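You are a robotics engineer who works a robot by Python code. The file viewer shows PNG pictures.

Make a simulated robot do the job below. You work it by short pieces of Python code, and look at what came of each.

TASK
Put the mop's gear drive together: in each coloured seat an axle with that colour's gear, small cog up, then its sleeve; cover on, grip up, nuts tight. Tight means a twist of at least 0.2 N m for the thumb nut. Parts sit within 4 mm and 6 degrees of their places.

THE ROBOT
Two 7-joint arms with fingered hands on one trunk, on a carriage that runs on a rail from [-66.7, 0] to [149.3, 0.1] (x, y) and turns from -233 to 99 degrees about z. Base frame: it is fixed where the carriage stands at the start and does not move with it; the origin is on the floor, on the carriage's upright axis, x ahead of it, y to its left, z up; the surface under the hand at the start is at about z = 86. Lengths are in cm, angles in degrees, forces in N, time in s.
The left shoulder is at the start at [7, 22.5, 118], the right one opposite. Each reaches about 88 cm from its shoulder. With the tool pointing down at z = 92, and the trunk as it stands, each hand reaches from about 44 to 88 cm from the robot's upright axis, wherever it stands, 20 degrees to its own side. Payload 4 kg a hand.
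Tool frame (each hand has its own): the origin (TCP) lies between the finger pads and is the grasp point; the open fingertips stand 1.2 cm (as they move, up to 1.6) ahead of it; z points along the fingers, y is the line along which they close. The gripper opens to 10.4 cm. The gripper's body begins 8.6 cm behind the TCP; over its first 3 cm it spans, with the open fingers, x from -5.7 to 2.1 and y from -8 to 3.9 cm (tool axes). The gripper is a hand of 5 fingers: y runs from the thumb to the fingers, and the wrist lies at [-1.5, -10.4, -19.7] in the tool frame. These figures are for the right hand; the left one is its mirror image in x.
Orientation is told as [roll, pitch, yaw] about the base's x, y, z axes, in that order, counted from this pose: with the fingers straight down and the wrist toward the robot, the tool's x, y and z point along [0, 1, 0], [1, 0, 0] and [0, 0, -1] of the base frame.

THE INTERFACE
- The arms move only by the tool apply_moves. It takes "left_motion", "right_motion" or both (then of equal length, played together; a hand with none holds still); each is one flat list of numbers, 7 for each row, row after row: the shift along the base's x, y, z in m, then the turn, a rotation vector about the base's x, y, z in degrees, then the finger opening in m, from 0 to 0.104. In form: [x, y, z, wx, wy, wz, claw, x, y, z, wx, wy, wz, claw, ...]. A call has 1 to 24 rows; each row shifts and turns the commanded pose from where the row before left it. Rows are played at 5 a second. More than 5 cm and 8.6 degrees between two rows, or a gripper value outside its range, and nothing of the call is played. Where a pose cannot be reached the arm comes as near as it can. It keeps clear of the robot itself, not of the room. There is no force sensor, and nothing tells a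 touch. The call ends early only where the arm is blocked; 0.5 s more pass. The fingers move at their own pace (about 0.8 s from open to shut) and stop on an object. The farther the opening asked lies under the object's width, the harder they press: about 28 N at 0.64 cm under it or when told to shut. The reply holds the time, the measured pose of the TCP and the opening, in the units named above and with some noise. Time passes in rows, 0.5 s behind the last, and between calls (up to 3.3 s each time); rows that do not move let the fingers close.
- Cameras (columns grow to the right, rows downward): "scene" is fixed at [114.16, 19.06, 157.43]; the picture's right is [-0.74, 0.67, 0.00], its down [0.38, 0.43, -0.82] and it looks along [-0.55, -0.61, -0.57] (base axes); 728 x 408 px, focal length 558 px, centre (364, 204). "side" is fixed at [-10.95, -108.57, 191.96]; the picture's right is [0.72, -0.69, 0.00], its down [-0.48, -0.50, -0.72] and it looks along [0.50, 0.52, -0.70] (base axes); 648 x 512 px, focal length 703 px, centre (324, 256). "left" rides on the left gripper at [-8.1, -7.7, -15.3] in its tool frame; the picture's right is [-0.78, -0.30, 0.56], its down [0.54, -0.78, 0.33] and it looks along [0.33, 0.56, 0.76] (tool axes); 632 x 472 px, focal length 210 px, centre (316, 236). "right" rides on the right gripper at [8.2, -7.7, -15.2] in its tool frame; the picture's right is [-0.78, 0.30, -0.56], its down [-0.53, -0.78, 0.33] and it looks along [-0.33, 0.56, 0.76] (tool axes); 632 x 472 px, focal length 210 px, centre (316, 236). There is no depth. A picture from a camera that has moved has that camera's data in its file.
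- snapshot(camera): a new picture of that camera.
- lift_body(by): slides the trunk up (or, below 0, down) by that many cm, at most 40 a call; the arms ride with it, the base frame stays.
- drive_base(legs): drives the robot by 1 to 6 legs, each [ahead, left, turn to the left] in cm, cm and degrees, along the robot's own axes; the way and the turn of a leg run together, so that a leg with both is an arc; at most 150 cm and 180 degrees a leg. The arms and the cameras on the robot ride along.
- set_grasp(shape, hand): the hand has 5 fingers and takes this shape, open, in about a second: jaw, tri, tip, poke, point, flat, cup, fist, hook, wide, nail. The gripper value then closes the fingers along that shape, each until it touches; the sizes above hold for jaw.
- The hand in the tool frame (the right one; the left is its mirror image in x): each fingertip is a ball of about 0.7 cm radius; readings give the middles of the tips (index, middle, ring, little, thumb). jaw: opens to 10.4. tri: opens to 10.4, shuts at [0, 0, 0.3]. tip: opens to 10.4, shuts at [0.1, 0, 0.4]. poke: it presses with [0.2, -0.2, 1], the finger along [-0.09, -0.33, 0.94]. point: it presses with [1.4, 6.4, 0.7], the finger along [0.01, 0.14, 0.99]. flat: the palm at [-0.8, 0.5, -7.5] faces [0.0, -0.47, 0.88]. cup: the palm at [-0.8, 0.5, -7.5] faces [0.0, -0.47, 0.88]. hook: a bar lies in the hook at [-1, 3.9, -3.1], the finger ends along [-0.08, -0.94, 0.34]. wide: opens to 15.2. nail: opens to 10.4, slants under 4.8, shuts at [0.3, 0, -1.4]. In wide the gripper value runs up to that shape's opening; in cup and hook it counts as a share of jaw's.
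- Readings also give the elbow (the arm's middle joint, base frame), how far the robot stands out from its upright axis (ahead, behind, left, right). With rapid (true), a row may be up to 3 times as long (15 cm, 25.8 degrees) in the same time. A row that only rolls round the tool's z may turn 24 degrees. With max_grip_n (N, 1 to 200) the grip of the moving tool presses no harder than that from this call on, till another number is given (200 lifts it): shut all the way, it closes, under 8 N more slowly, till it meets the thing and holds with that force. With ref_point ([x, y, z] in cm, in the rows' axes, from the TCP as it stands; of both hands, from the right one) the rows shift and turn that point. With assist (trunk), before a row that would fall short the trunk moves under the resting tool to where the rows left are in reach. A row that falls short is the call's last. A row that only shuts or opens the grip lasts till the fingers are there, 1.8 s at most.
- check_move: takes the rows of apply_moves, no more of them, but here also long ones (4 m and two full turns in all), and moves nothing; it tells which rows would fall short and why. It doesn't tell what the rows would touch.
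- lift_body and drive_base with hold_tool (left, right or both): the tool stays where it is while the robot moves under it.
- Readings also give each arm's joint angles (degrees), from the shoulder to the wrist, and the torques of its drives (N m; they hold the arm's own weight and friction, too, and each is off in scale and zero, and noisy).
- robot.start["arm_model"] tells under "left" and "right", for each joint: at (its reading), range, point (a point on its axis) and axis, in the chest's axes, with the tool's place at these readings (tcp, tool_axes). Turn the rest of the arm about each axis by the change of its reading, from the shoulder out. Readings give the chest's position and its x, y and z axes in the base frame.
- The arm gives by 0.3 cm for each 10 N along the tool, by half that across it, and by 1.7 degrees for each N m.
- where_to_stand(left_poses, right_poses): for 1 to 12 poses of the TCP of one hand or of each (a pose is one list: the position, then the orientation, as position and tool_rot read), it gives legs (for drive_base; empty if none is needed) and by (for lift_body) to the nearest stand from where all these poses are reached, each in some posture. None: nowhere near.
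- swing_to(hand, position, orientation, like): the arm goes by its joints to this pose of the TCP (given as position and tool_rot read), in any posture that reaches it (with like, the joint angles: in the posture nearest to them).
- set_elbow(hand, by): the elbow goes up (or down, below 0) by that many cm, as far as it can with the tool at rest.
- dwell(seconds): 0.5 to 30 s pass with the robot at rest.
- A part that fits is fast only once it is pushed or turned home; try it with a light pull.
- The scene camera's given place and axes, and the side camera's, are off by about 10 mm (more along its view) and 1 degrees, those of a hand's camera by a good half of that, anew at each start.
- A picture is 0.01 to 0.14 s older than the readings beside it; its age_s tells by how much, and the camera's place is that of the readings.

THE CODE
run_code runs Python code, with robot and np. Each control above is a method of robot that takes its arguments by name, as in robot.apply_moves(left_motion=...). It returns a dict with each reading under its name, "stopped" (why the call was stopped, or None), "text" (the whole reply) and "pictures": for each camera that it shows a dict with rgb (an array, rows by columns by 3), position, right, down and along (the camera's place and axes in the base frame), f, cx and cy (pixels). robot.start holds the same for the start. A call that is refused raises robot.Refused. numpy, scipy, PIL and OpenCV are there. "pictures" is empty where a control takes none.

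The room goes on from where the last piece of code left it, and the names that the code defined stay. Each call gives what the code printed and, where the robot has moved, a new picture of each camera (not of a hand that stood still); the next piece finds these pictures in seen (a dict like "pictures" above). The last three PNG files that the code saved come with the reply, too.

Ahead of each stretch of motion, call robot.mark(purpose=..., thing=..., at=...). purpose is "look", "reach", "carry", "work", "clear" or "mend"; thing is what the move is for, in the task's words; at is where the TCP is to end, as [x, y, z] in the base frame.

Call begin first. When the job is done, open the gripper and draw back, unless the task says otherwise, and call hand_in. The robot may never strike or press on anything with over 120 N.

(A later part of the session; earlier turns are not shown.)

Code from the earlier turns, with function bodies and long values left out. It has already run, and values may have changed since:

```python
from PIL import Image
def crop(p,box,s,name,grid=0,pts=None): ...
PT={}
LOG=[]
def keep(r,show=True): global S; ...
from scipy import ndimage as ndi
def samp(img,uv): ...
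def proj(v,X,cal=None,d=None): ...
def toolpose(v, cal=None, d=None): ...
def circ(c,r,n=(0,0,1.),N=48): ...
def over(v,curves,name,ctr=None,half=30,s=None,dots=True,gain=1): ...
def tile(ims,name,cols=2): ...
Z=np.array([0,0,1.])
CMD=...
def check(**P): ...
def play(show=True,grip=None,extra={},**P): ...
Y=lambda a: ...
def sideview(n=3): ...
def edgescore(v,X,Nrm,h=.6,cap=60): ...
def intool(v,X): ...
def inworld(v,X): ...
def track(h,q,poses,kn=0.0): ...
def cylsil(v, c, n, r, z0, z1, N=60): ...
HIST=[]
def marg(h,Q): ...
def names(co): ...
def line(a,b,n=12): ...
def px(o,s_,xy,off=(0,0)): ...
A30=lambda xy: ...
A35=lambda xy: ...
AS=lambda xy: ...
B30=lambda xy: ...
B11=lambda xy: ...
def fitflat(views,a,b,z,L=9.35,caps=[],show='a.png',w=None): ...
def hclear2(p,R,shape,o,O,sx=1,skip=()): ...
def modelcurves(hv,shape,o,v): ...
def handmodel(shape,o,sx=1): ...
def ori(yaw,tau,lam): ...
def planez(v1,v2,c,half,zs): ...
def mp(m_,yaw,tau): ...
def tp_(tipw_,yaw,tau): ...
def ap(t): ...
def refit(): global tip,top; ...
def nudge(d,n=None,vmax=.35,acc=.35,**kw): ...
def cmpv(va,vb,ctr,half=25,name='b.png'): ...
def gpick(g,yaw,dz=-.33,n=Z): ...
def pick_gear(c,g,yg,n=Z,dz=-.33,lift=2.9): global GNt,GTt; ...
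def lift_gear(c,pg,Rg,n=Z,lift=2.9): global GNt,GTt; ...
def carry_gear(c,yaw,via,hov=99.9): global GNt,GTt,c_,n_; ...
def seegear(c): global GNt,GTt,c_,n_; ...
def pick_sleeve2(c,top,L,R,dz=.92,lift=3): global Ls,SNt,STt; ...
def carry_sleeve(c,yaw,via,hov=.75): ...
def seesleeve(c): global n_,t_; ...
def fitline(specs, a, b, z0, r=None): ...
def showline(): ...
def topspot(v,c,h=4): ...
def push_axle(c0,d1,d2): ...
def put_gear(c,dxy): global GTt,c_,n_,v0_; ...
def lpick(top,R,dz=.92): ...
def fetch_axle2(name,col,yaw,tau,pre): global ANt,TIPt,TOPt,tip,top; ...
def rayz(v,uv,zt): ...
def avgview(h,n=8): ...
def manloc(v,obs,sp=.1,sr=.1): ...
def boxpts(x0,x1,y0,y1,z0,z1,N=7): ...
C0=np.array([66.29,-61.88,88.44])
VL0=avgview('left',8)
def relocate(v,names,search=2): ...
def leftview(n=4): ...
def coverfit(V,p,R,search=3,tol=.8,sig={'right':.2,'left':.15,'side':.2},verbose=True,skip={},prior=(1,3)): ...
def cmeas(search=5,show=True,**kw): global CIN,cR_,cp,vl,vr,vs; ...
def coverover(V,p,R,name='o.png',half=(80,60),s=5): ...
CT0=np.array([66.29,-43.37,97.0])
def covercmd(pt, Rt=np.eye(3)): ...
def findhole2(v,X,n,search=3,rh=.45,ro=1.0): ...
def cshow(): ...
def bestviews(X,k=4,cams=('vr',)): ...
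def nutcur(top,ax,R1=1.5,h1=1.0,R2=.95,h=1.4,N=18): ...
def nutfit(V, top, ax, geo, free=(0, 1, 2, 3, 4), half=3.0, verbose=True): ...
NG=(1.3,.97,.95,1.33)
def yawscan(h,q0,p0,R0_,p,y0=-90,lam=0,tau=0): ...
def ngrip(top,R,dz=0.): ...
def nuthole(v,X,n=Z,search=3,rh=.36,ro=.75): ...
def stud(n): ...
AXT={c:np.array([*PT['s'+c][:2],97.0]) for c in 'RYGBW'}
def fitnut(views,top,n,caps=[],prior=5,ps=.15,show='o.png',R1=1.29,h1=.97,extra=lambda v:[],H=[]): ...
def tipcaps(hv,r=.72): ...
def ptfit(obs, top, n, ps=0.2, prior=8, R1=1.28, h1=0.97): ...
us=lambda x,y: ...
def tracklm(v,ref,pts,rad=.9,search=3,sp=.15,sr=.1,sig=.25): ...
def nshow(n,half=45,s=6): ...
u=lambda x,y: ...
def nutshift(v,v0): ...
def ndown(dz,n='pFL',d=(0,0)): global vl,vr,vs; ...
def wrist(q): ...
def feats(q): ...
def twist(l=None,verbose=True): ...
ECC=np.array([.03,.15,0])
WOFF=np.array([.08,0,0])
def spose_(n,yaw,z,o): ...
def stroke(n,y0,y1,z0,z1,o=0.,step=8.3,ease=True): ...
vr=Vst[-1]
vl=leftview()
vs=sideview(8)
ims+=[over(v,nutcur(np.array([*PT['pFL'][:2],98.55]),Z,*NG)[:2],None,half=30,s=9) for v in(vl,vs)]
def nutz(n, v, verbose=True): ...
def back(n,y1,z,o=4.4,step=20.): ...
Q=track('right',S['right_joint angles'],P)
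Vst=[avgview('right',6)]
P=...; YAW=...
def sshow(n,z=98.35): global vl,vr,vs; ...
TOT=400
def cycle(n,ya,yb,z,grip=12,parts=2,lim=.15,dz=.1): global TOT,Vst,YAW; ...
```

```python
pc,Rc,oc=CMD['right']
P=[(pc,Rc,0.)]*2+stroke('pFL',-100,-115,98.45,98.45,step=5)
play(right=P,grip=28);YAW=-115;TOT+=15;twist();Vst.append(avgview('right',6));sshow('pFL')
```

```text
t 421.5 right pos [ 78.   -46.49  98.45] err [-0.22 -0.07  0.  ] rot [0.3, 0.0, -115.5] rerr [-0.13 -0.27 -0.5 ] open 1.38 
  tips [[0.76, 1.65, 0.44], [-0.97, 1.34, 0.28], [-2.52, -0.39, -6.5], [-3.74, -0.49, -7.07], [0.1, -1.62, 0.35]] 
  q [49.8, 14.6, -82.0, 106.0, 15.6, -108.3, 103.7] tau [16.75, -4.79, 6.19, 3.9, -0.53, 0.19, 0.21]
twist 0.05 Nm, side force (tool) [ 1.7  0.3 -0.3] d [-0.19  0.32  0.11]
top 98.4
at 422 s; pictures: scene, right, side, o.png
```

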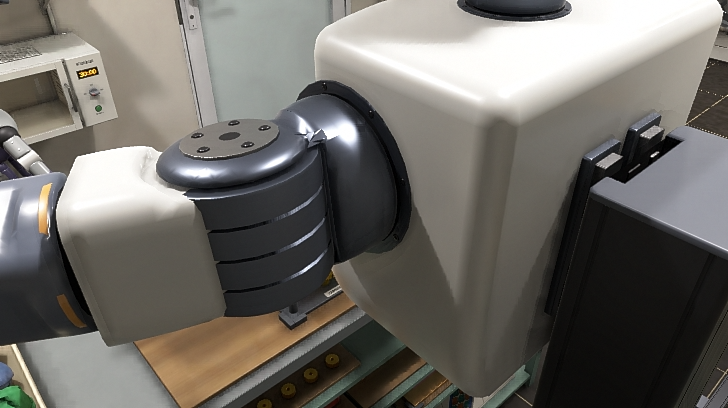

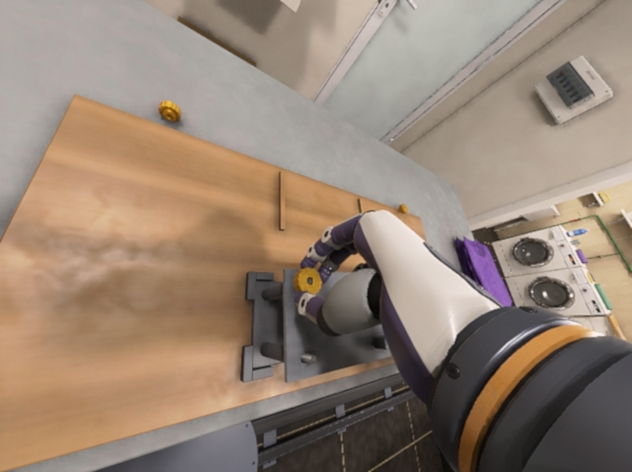

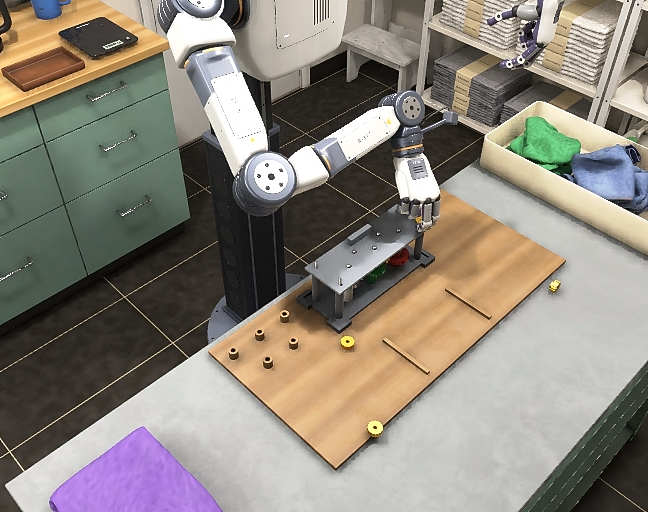

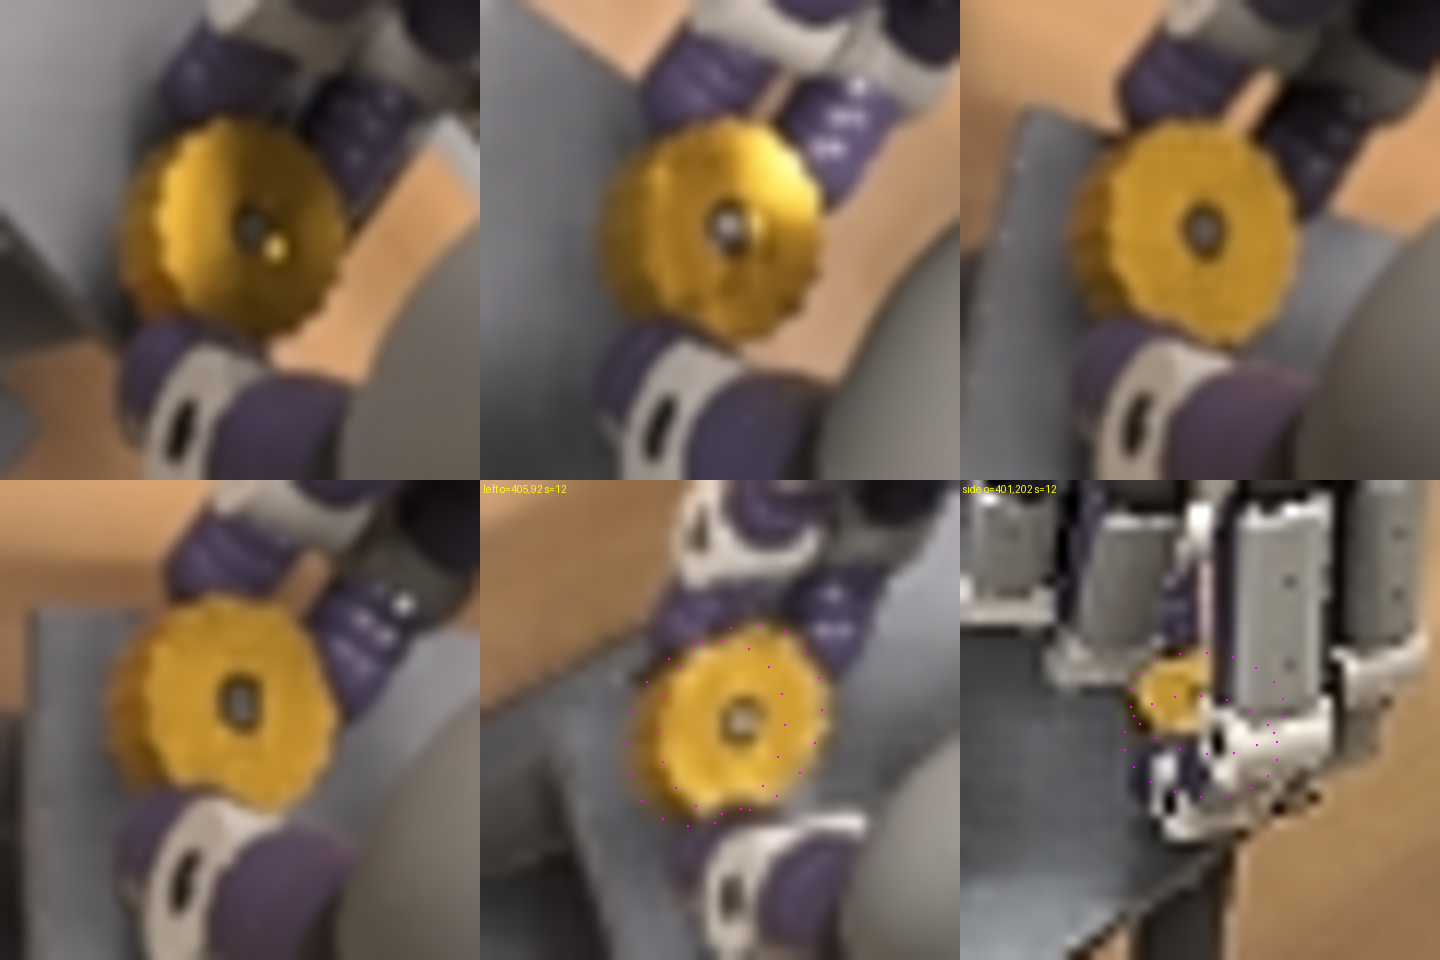

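```python
m=cycle('pFL',100,-110,98.45,grip=20,parts=3,lim=.2,dz=.06);sshow('pFL')
```

```text
total 695.0 yaw 30.0 err [ 0.   -0.18  0.1 ] q [72.2, 25.2, -96.0, 84.2, 111.3, -59.0, -72.4] open 1.74 twist 0.06 Nm, side force (tool) [ 0.8 -0.6  0.2] d [-0.04 -0.19  0.07]
total 765.0 yaw -40.0 err [-0.15 -0.04  0.19] q [68.3, 34.3, -98.6, 110.4, 40.9, -46.8, 42.8] open 1.75 twist 0.05 Nm, side force (tool) [-0.2 -0.8  0.5] d [ 0.09 -0.2   0.02]
total 835.0 yaw -110.0 err [0.02 0.06 0.13] q [53.2, 16.6, -85.5, 107.7, 18.3, -104.2, 103.1] open 1.75 twist -0.06 Nm, side force (tool) [-1.2  1.  -0.4] d [-0.16 -0.29 -0.08]
top 98.46
at 435 s; pictures: scene, right, side, o.png
```

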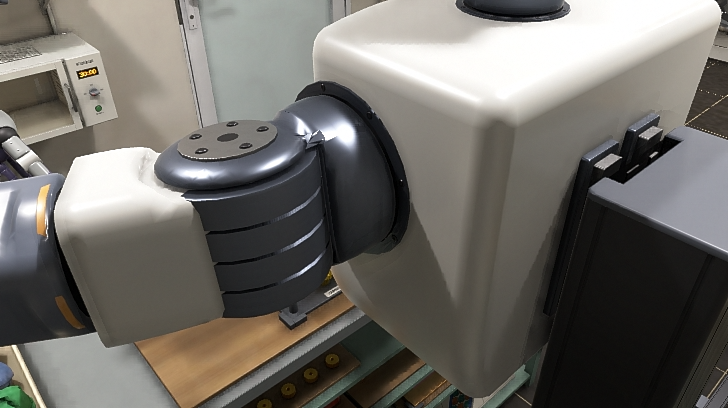

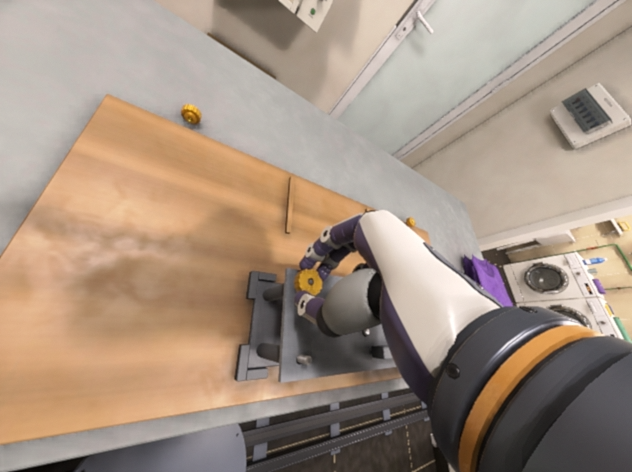

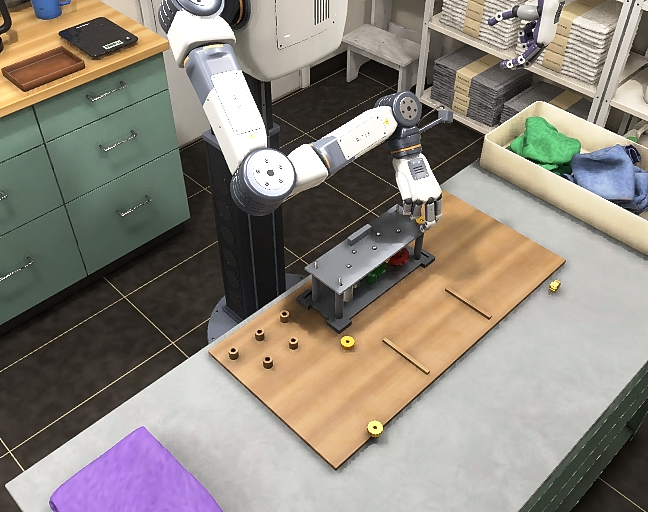

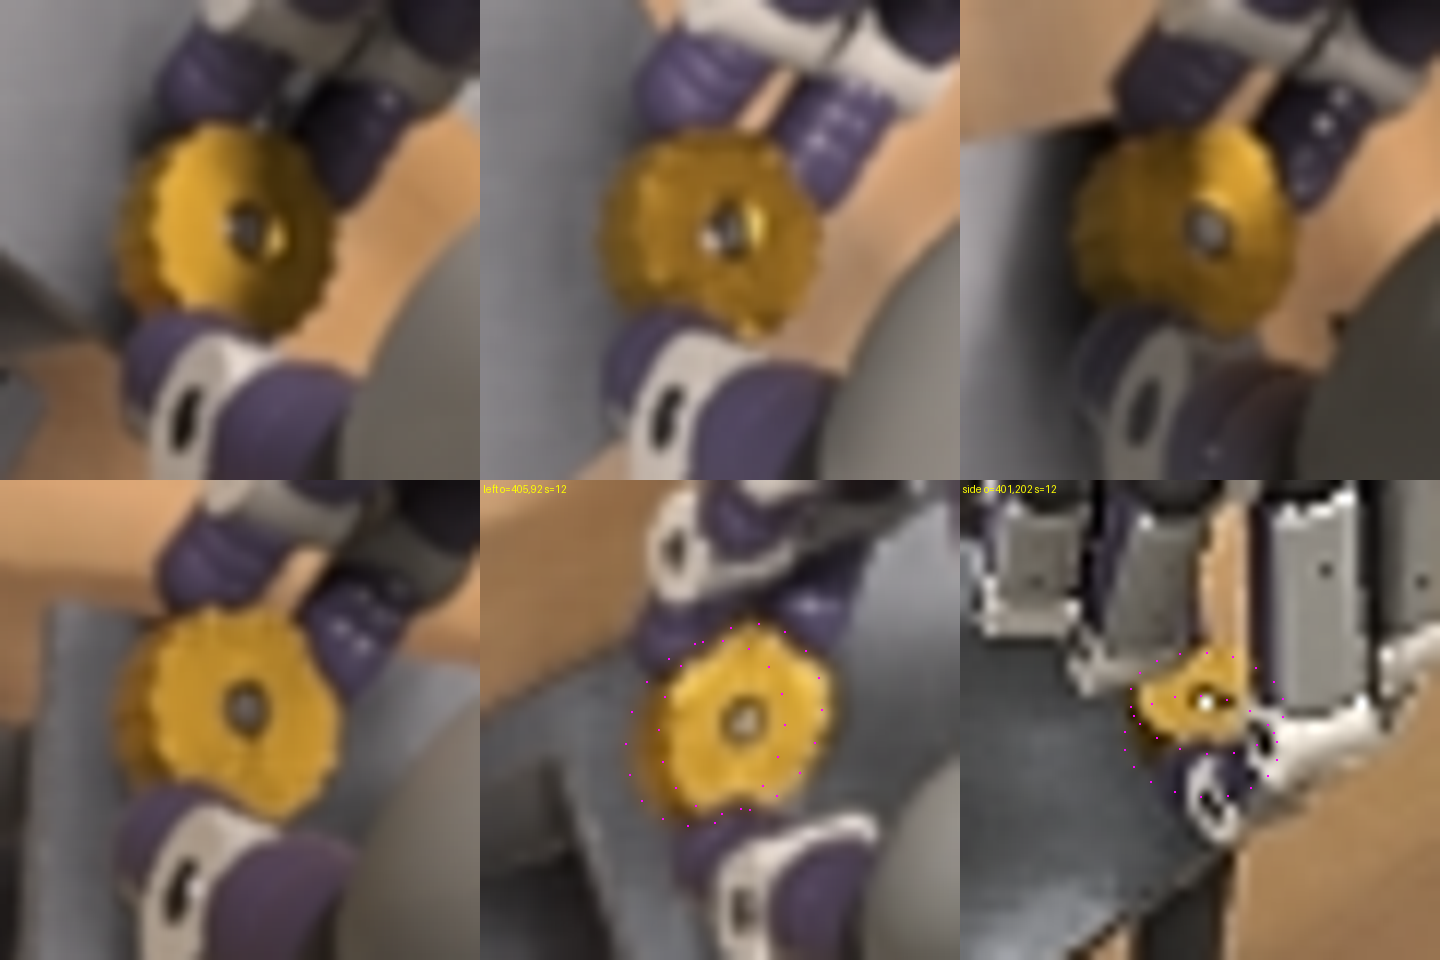

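```python
def unwrap(v,c,n,r0=.9,r1=1.6,Na=360,Nr=40,e1=None):
    e1=np.array([1.,0,0]) if e1 is None else e1;e2=np.cross(n,e1);a=np.radians(np.arange(Na)*360/Na);r_=np.linspace(r0,r1,Nr)
    W=c+r_[:,None,None]*(np.cos(a)[None,:,None]*e1+np.sin(a)[None,:,None]*e2);U=proj(v,W)
    return np.stack([ndi.map_coordinates(v['rgb'][...,k].astype(float),[U[...,1]-.5,U[...,0]-.5],order=3) for k in range(3)],-1)
rows=[]
v=HIST[90]['vr'];rows.append(unwrap(v,PT['n1'],Z))
for v in Vst:
    v['tp'],v['tR']=toolpose(v);uv=nuthole(v,inworld(v,[0,.05,0.1]))[0];c=inworld(v,rayz(v,uv,.1));print(uv,intool(v,c))
    rows.append(unwrap(v,c,-v['tR'][:,2],e1=v['tR'][:,0]))
im=Image.fromarray(np.clip(np.concatenate(rows),0,255).astype(np.uint8));im=im.resize((360*4,im.height*4),Image.BICUBIC);im.save('o.png')
print(proj(VL0,np.array([78.1,-46.57,98.5])),proj(VL0,np.array([78.1,-46.57,99.5]))-proj(VL0,np.array([78.1,-46.57,98.5])))
print([ (l['time_s'],l['right_fingertips'][0],l['right_fingertips'][1],l['right_fingertips'][4]) for l in LOG[-5:]])
```

```text
[311.9  280.52] [0.01 0.29 0.1 ]
[311.2  281.57] [0.04 0.16 0.1 ]
[310.86 282.15] [0.05 0.09 0.1 ]
[310.95 281.74] [0.06 0.13 0.1 ]
[427.22 111.82] [ 3.19 -1.33]
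[(421.5, [0.76, 1.65, 0.44], [-0.97, 1.34, 0.28], [0.1, -1.62, 0.35]), (427.7, [0.87, 1.57, 0.42], [-0.9, 1.59, 0.42], [0.0, -1.58, 0.23]), (430.1, [0.99, 1.57, 0.37], [-0.9, 1.59, 0.42], [0.0, -1.58, 0.23]), (432.4, [0.95, 1.49, 0.45], [-0.91, 1.57, 0.34], [0.0, -1.58, 0.23]), (434.9, [1.01, 1.61, 0.4], [-0.92, 1.43, 0.29], [0.06, -1.56, 0.2])]
at 435 s; pictures: o.png
```

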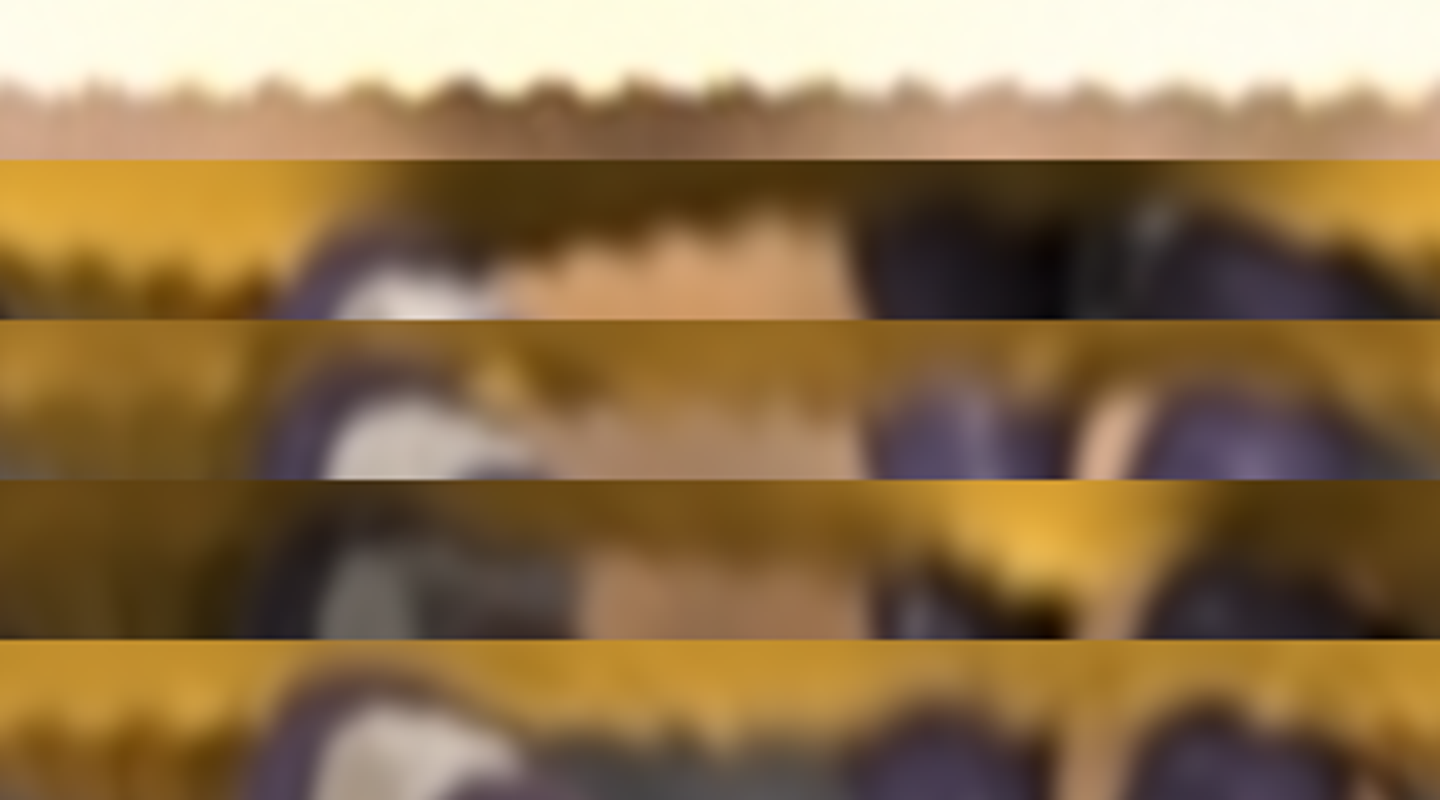

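```python
m=cycle('pFL',130,-110,98.38,grip=16,parts=2,lim=.17,dz=.03);sshow('pFL')
```

```text
total 955.0 yaw 10.0 err [ 0.09 -0.03  0.14] q [70.1, 30.6, -94.8, 93.0, 99.3, -47.5, -47.4] open 1.67 twist 0.05 Nm, side force (tool) [-0.  -1.5  0.8] d [-0.22 -0.23  0.01]
total 1075.0 yaw -110.0 err [-0.1  -0.17  0.23] q [49.1, 16.0, -81.3, 107.6, 14.2, -105.6, 99.1] open 1.7 twist 0.07 Nm, side force (tool) [ 0.  -0.1  0.1] d [ 0.02 -0.02  0.05]
top 98.42
at 449 s; pictures: scene, side, o.png
```

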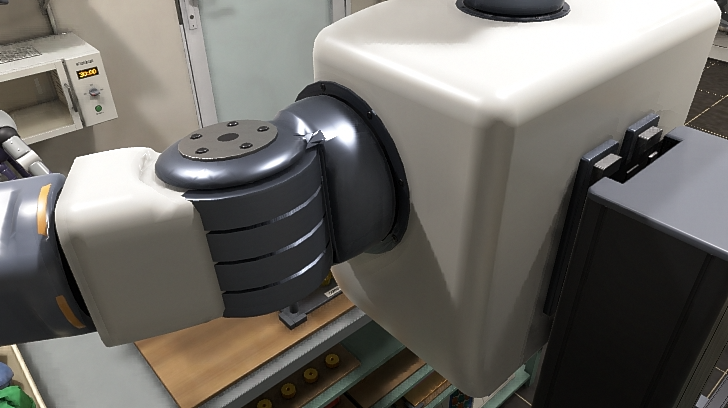

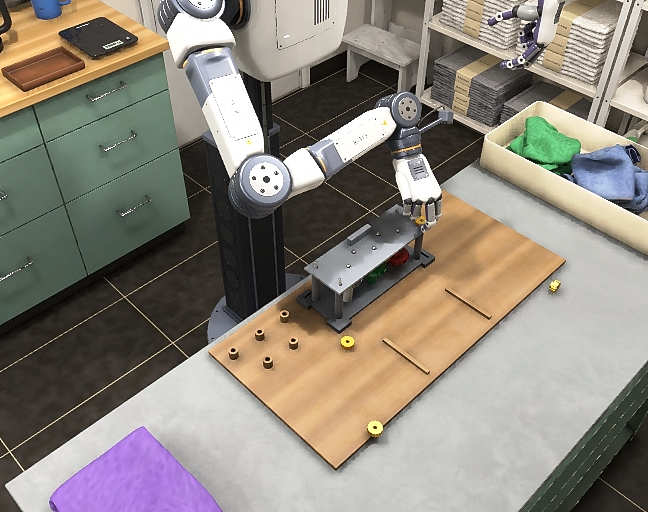

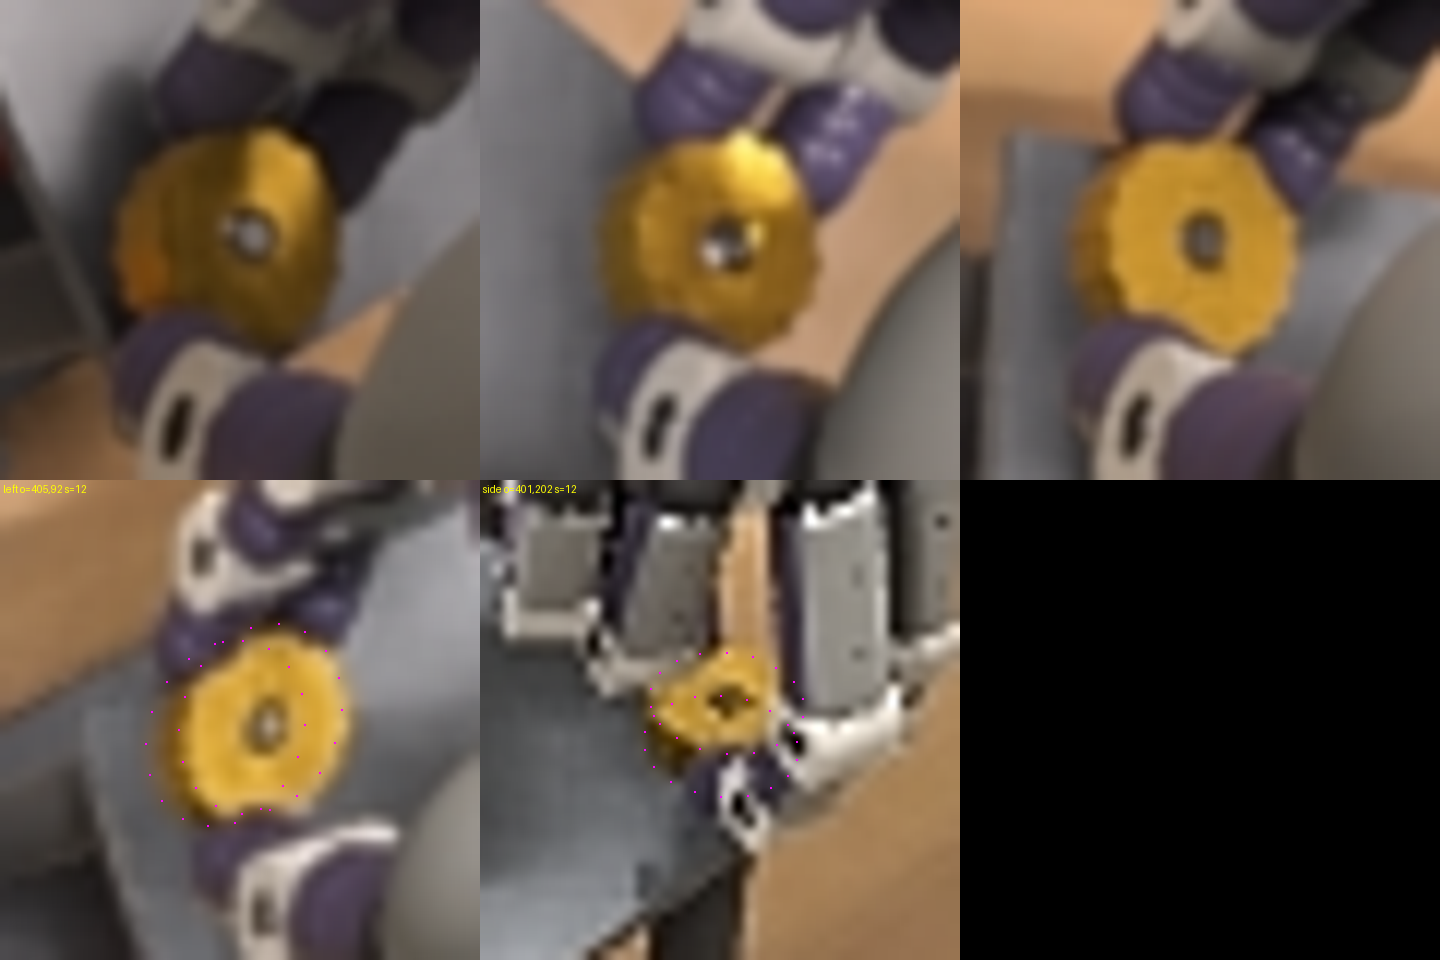

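```python
m=cycle('pFL',130,-110,98.38,grip=18,parts=3,lim=.17,dz=.0);sshow('pFL')
```

```text
total 1155.0 yaw 50.0 err [-0.18 -0.05  0.26] q [70.0, 19.1, -91.4, 75.4, 111.5, -75.0, -90.1] open 1.85 twist -0.03 Nm, side force (tool) [-0.3  0.5 -0.2] d [ 0.11  0.04 -0.03]
total 1235.0 yaw -30.0 err [-0.14  0.01  0.18] q [67.5, 34.9, -96.2, 108.2, 50.9, -43.6, 25.4] open 1.82 twist 0.08 Nm, side force (tool) [-1.1  0.5 -0.2] d [-0.19 -0.01  0.03]
total 1315.0 yaw -110.0 err [-0.11 -0.19  0.14] q [49.5, 16.2, -81.5, 107.8, 14.7, -105.4, 99.3] open 1.88 twist 0.02 Nm, side force (tool) [-0.6  0.6 -0.3] d [-0.13 -0.16  0.  ]
top 98.34
at 463 s; pictures: scene, side, o.png
```

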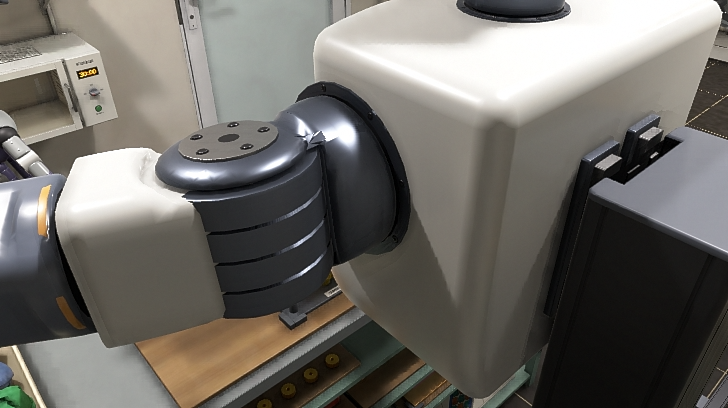

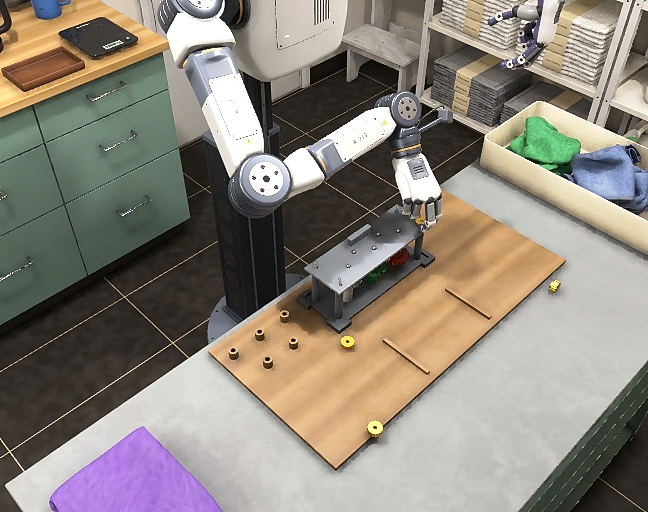

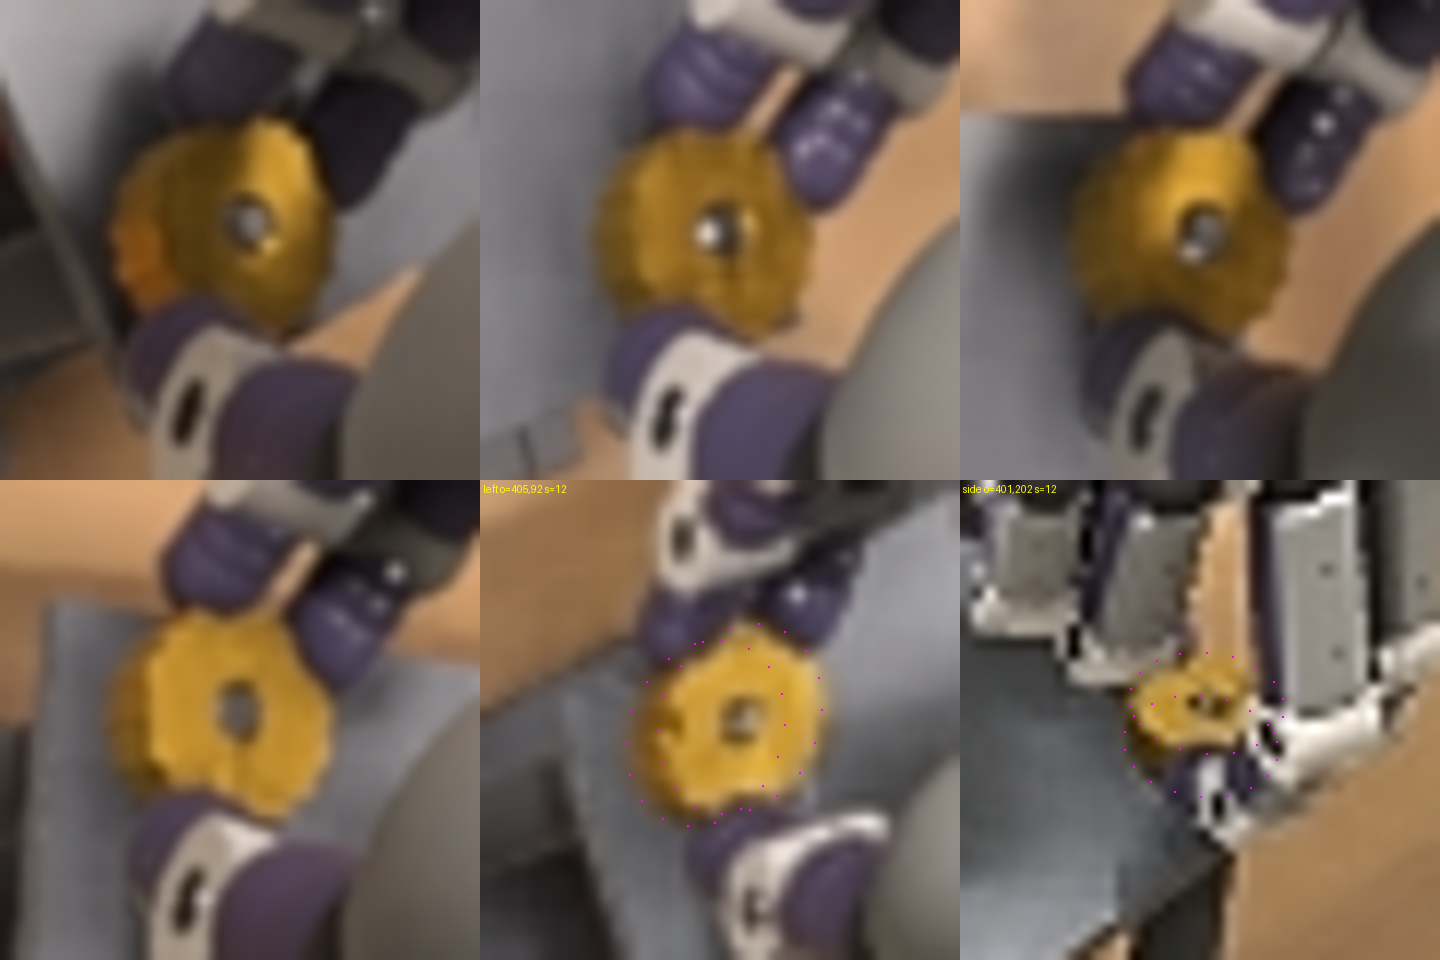

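```python
m=cycle('pFL',130,-110,98.22,grip=18,parts=3,lim=.17,dz=.0);sshow('pFL')
```

```text
total 1395.0 yaw 50.0 err [ 0.06 -0.11  0.29] q [70.2, 18.9, -91.9, 75.1, 111.8, -74.5, -90.5] open 1.8 twist 0.01 Nm, side force (tool) [ 2.3 -0.2 -0.1] d [-0.   -0.52  0.09]
total 1475.0 yaw -30.0 err [-0.26 -0.27  0.21] q [67.4, 35.2, -96.4, 107.8, 51.4, -42.8, 24.8] open 1.89 twist 0.16 Nm, side force (tool) [ 1.6 -0.4  0.1] d [0.33 0.04 0.18]
total 1555.0 yaw -110.0 err [0.07 0.   0.33] q [49.7, 16.4, -82.1, 107.7, 15.0, -104.7, 99.6] open 1.83 twist 0.28 Nm, side force (tool) [-3.9  0.4  0.1] d [ 0.07 -1.03  0.08]
top 98.52
at 478 s; pictures: scene, side, o.png
```

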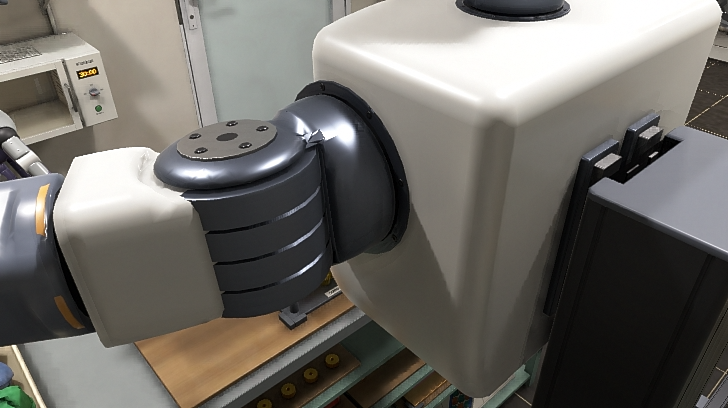

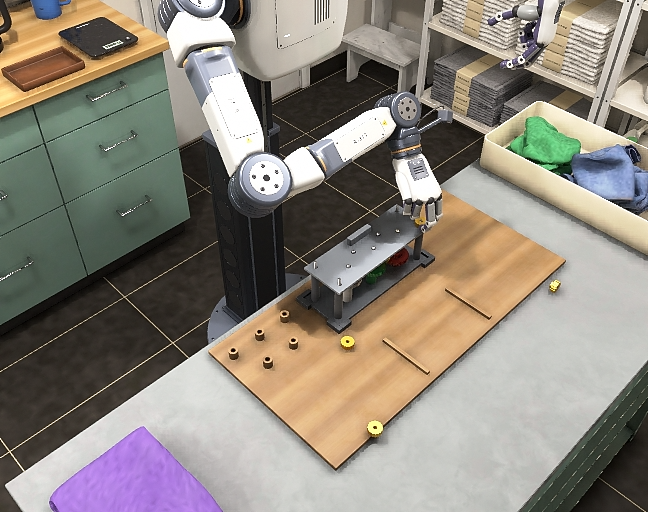

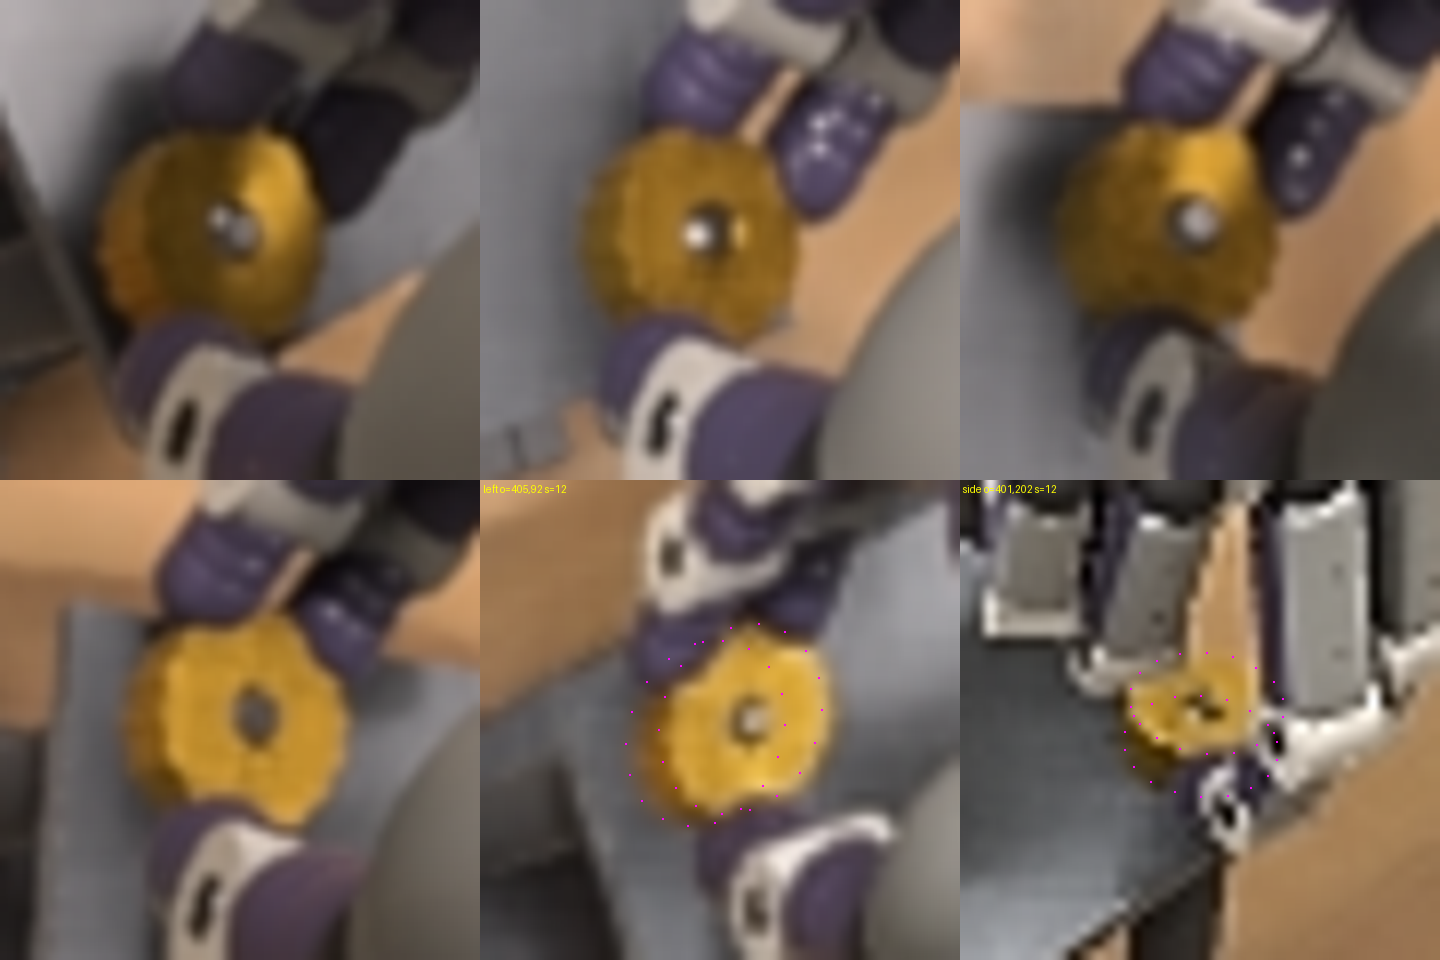

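```python
for l in LOG[-16:]:
    print(l['time_s'],l['right_position'],l['right_tool_rot'],'cmdz %.2f'%l['cmd']['right'][0][2],[l['right_fingertips'][i] for i in(0,1,4)],'Mz %.2f'%twist(l,False)[0],l['right_joint torques'][:4])
def ribs(Vs,name='o.png'):
    rows=[]
    for v in Vs:
        v['tp'],v['tR']=toolpose(v);g=np.clip(v['rgb'].astype(float),1,255);y=(g[...,1]-g[...,2])/(g.sum(2)+24)
        best=None
        for dx in np.arange(-.45,.46,.05):
            for dy in np.arange(-.3,.5,.05):
                c=inworld(v,[dx,dy,.15]);X,U,near=cylsil(v,c,-v['tR'][:,2],1.25,0,-.97,N=48);s=np.mean(samp(y,proj(v,X-U*.15))-samp(y,proj(v,X+U*.15)))
                if best is None or s>best[0]: best=(s,c,dx,dy)
        print('centre in tool %.2f %.2f'%best[2:],end='; ');rows.append(unwrap(v,best[1],-v['tR'][:,2],e1=v['tR'][:,0]))
    im=Image.fromarray(np.clip(np.concatenate(rows),0,255).astype(np.uint8));im=im.resize((360*4,im.height*4),Image.BICUBIC);im.save(name)
ribs(Vst)
```

```text
421.5 [78.0, -46.49, 98.45] [0.3, 0.0, -115.5] cmdz 98.45 [[0.76, 1.65, 0.44], [-0.97, 1.34, 0.28], [0.1, -1.62, 0.35]] Mz 0.05 [16.75, -4.79, 6.19, 3.9]
427.7 [78.17, -46.77, 98.55] [0.2, 0.0, 99.6] cmdz 98.45 [[0.87, 1.57, 0.42], [-0.9, 1.59, 0.42], [0.0, -1.58, 0.23]] Mz -0.01 [21.54, -1.39, 5.41, -0.29]
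430.1 [78.07, -46.85, 98.53] [0.0, 0.0, 29.7] cmdz 98.43 [[0.99, 1.57, 0.37], [-0.9, 1.59, 0.42], [0.0, -1.58, 0.23]] Mz 0.06 [19.54, -0.1, 6.63, 0.46]
432.4 [77.9, -46.53, 98.6] [0.5, -0.3, -40.2] cmdz 98.41 [[0.95, 1.49, 0.45], [-0.91, 1.57, 0.34], [0.0, -1.58, 0.23]] Mz 0.05 [16.16, 0.09, 6.73, 2.22]
434.9 [78.22, -46.35, 98.52] [0.4, 0.1, -110.4] cmdz 98.39 [[1.01, 1.61, 0.4], [-0.92, 1.43, 0.29], [0.06, -1.56, 0.2]] Mz -0.06 [17.05, -2.09, 5.6, 2.89]
441.2 [78.21, -46.7, 98.47] [0.3, 0.1, 129.4] cmdz 98.38 [[1.01, 1.47, 0.39], [-0.94, 1.69, 0.42], [0.05, -1.71, 0.15]] Mz -0.01 [20.67, -2.85, 5.62, -1.0]
444.9 [78.13, -46.65, 98.5] [0.3, -0.4, 9.4] cmdz 98.36 [[0.91, 1.38, 0.34], [-0.94, 1.69, 0.42], [0.0, -1.69, 0.24]] Mz 0.05 [19.94, 2.84, 6.93, 0.91]
448.6 [78.1, -46.58, 98.58] [0.3, -0.2, -110.6] cmdz 98.35 [[0.93, 1.34, 0.43], [-0.8, 1.5, 0.33], [0.1, -1.75, 0.27]] Mz 0.07 [15.3, -3.8, 4.82, 4.84]
454.9 [78.3, -46.77, 98.49] [0.5, 0.2, 129.5] cmdz 98.38 [[0.9, 1.66, 0.2], [-0.9, 1.58, 0.32], [0.01, -1.51, 0.26]] Mz 0.00 [20.39, -3.06, 5.15, -1.12]
458.0 [77.93, -46.75, 98.64] [0.3, 0.0, 49.5] cmdz 98.38 [[0.91, 1.65, 0.36], [-0.89, 1.52, 0.43], [-0.11, -1.6, 0.25]] Mz -0.03 [20.84, -1.25, 7.19, 0.74]
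460.6 [77.9, -46.51, 98.56] [0.1, 0.0, -30.6] cmdz 98.38 [[0.91, 1.65, 0.36], [-0.89, 1.52, 0.43], [-0.03, -1.58, 0.25]] Mz 0.08 [17.58, 0.58, 7.62, 1.75]
463.3 [78.09, -46.6, 98.52] [0.5, -0.1, -110.4] cmdz 98.38 [[0.94, 1.56, 0.43], [-0.89, 1.52, 0.43], [-0.15, -1.57, 0.3]] Mz 0.02 [16.94, -2.64, 5.49, 3.89]
469.6 [78.25, -46.61, 98.42] [0.4, 0.1, 129.7] cmdz 98.22 [[0.94, 1.56, 0.43], [-0.92, 1.52, 0.43], [0.05, -1.71, 0.18]] Mz 0.04 [21.03, -1.9, 5.05, -0.62]
472.3 [78.17, -46.81, 98.51] [0.0, -0.1, 49.5] cmdz 98.22 [[0.94, 1.56, 0.43], [-0.85, 1.45, 0.27], [0.03, -1.68, 0.25]] Mz 0.01 [19.23, 0.74, 5.65, 1.25]
474.8 [77.78, -46.79, 98.43] [0.4, 0.0, -30.6] cmdz 98.22 [[0.91, 1.72, 0.33], [-0.82, 1.44, 0.35], [0.02, -1.64, 0.13]] Mz 0.16 [15.97, -0.33, 6.47, 3.66]
477.5 [78.27, -46.41, 98.55] [0.6, 0.1, -110.0] cmdz 98.22 [[1.05, 1.45, 0.27], [-0.81, 1.68, 0.33], [-0.25, -1.61, 0.2]] Mz 0.28 [14.42, 0.14, 4.26, 2.27]
centre in tool 0.20 0.35; centre in tool 0.20 0.05; centre in tool 0.30 0.15; centre in tool -0.15 0.15;
at 478 s; pictures: o.png
```

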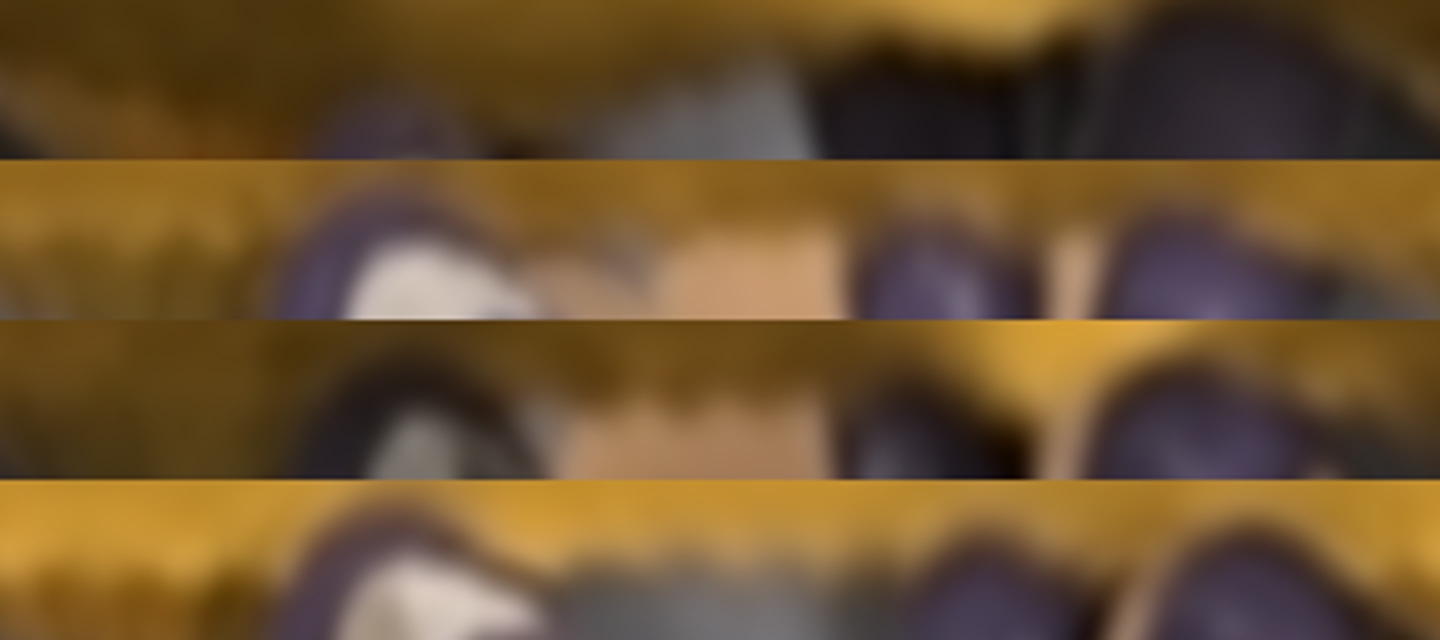

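```python
vr=avgview('right',10);vr['tp'],vr['tR']=toolpose(vr)
cur=[np.array(c)-C0+CT0 for c in boxpts(52.8,79.8,-66.6,-57.15,87.94,88.44,N=30)]+stud('pNL')+stud('pFL')+[circ(AXT['R'],.47,N=12)]+nutcur(np.array([*PT['pFL'][:2],98.33]),Z,*NG)[:2]
over(vr,cur,'o.png',ctr=np.array([77,-43.5,97]),half=(80,70),s=7,gain=1.3);print(vr['tp'])
vs=sideview(10);vl=leftview(8)
tile([over(v,cur,None,ctr=np.array([77,-44.5,97]),half=(36,36),s=10,gain=1.2) for v in(vl,vs)],'o2.png')
```

```text
[ 78.21 -46.42  98.31]
at 478 s; pictures: o.png, o2.png
```

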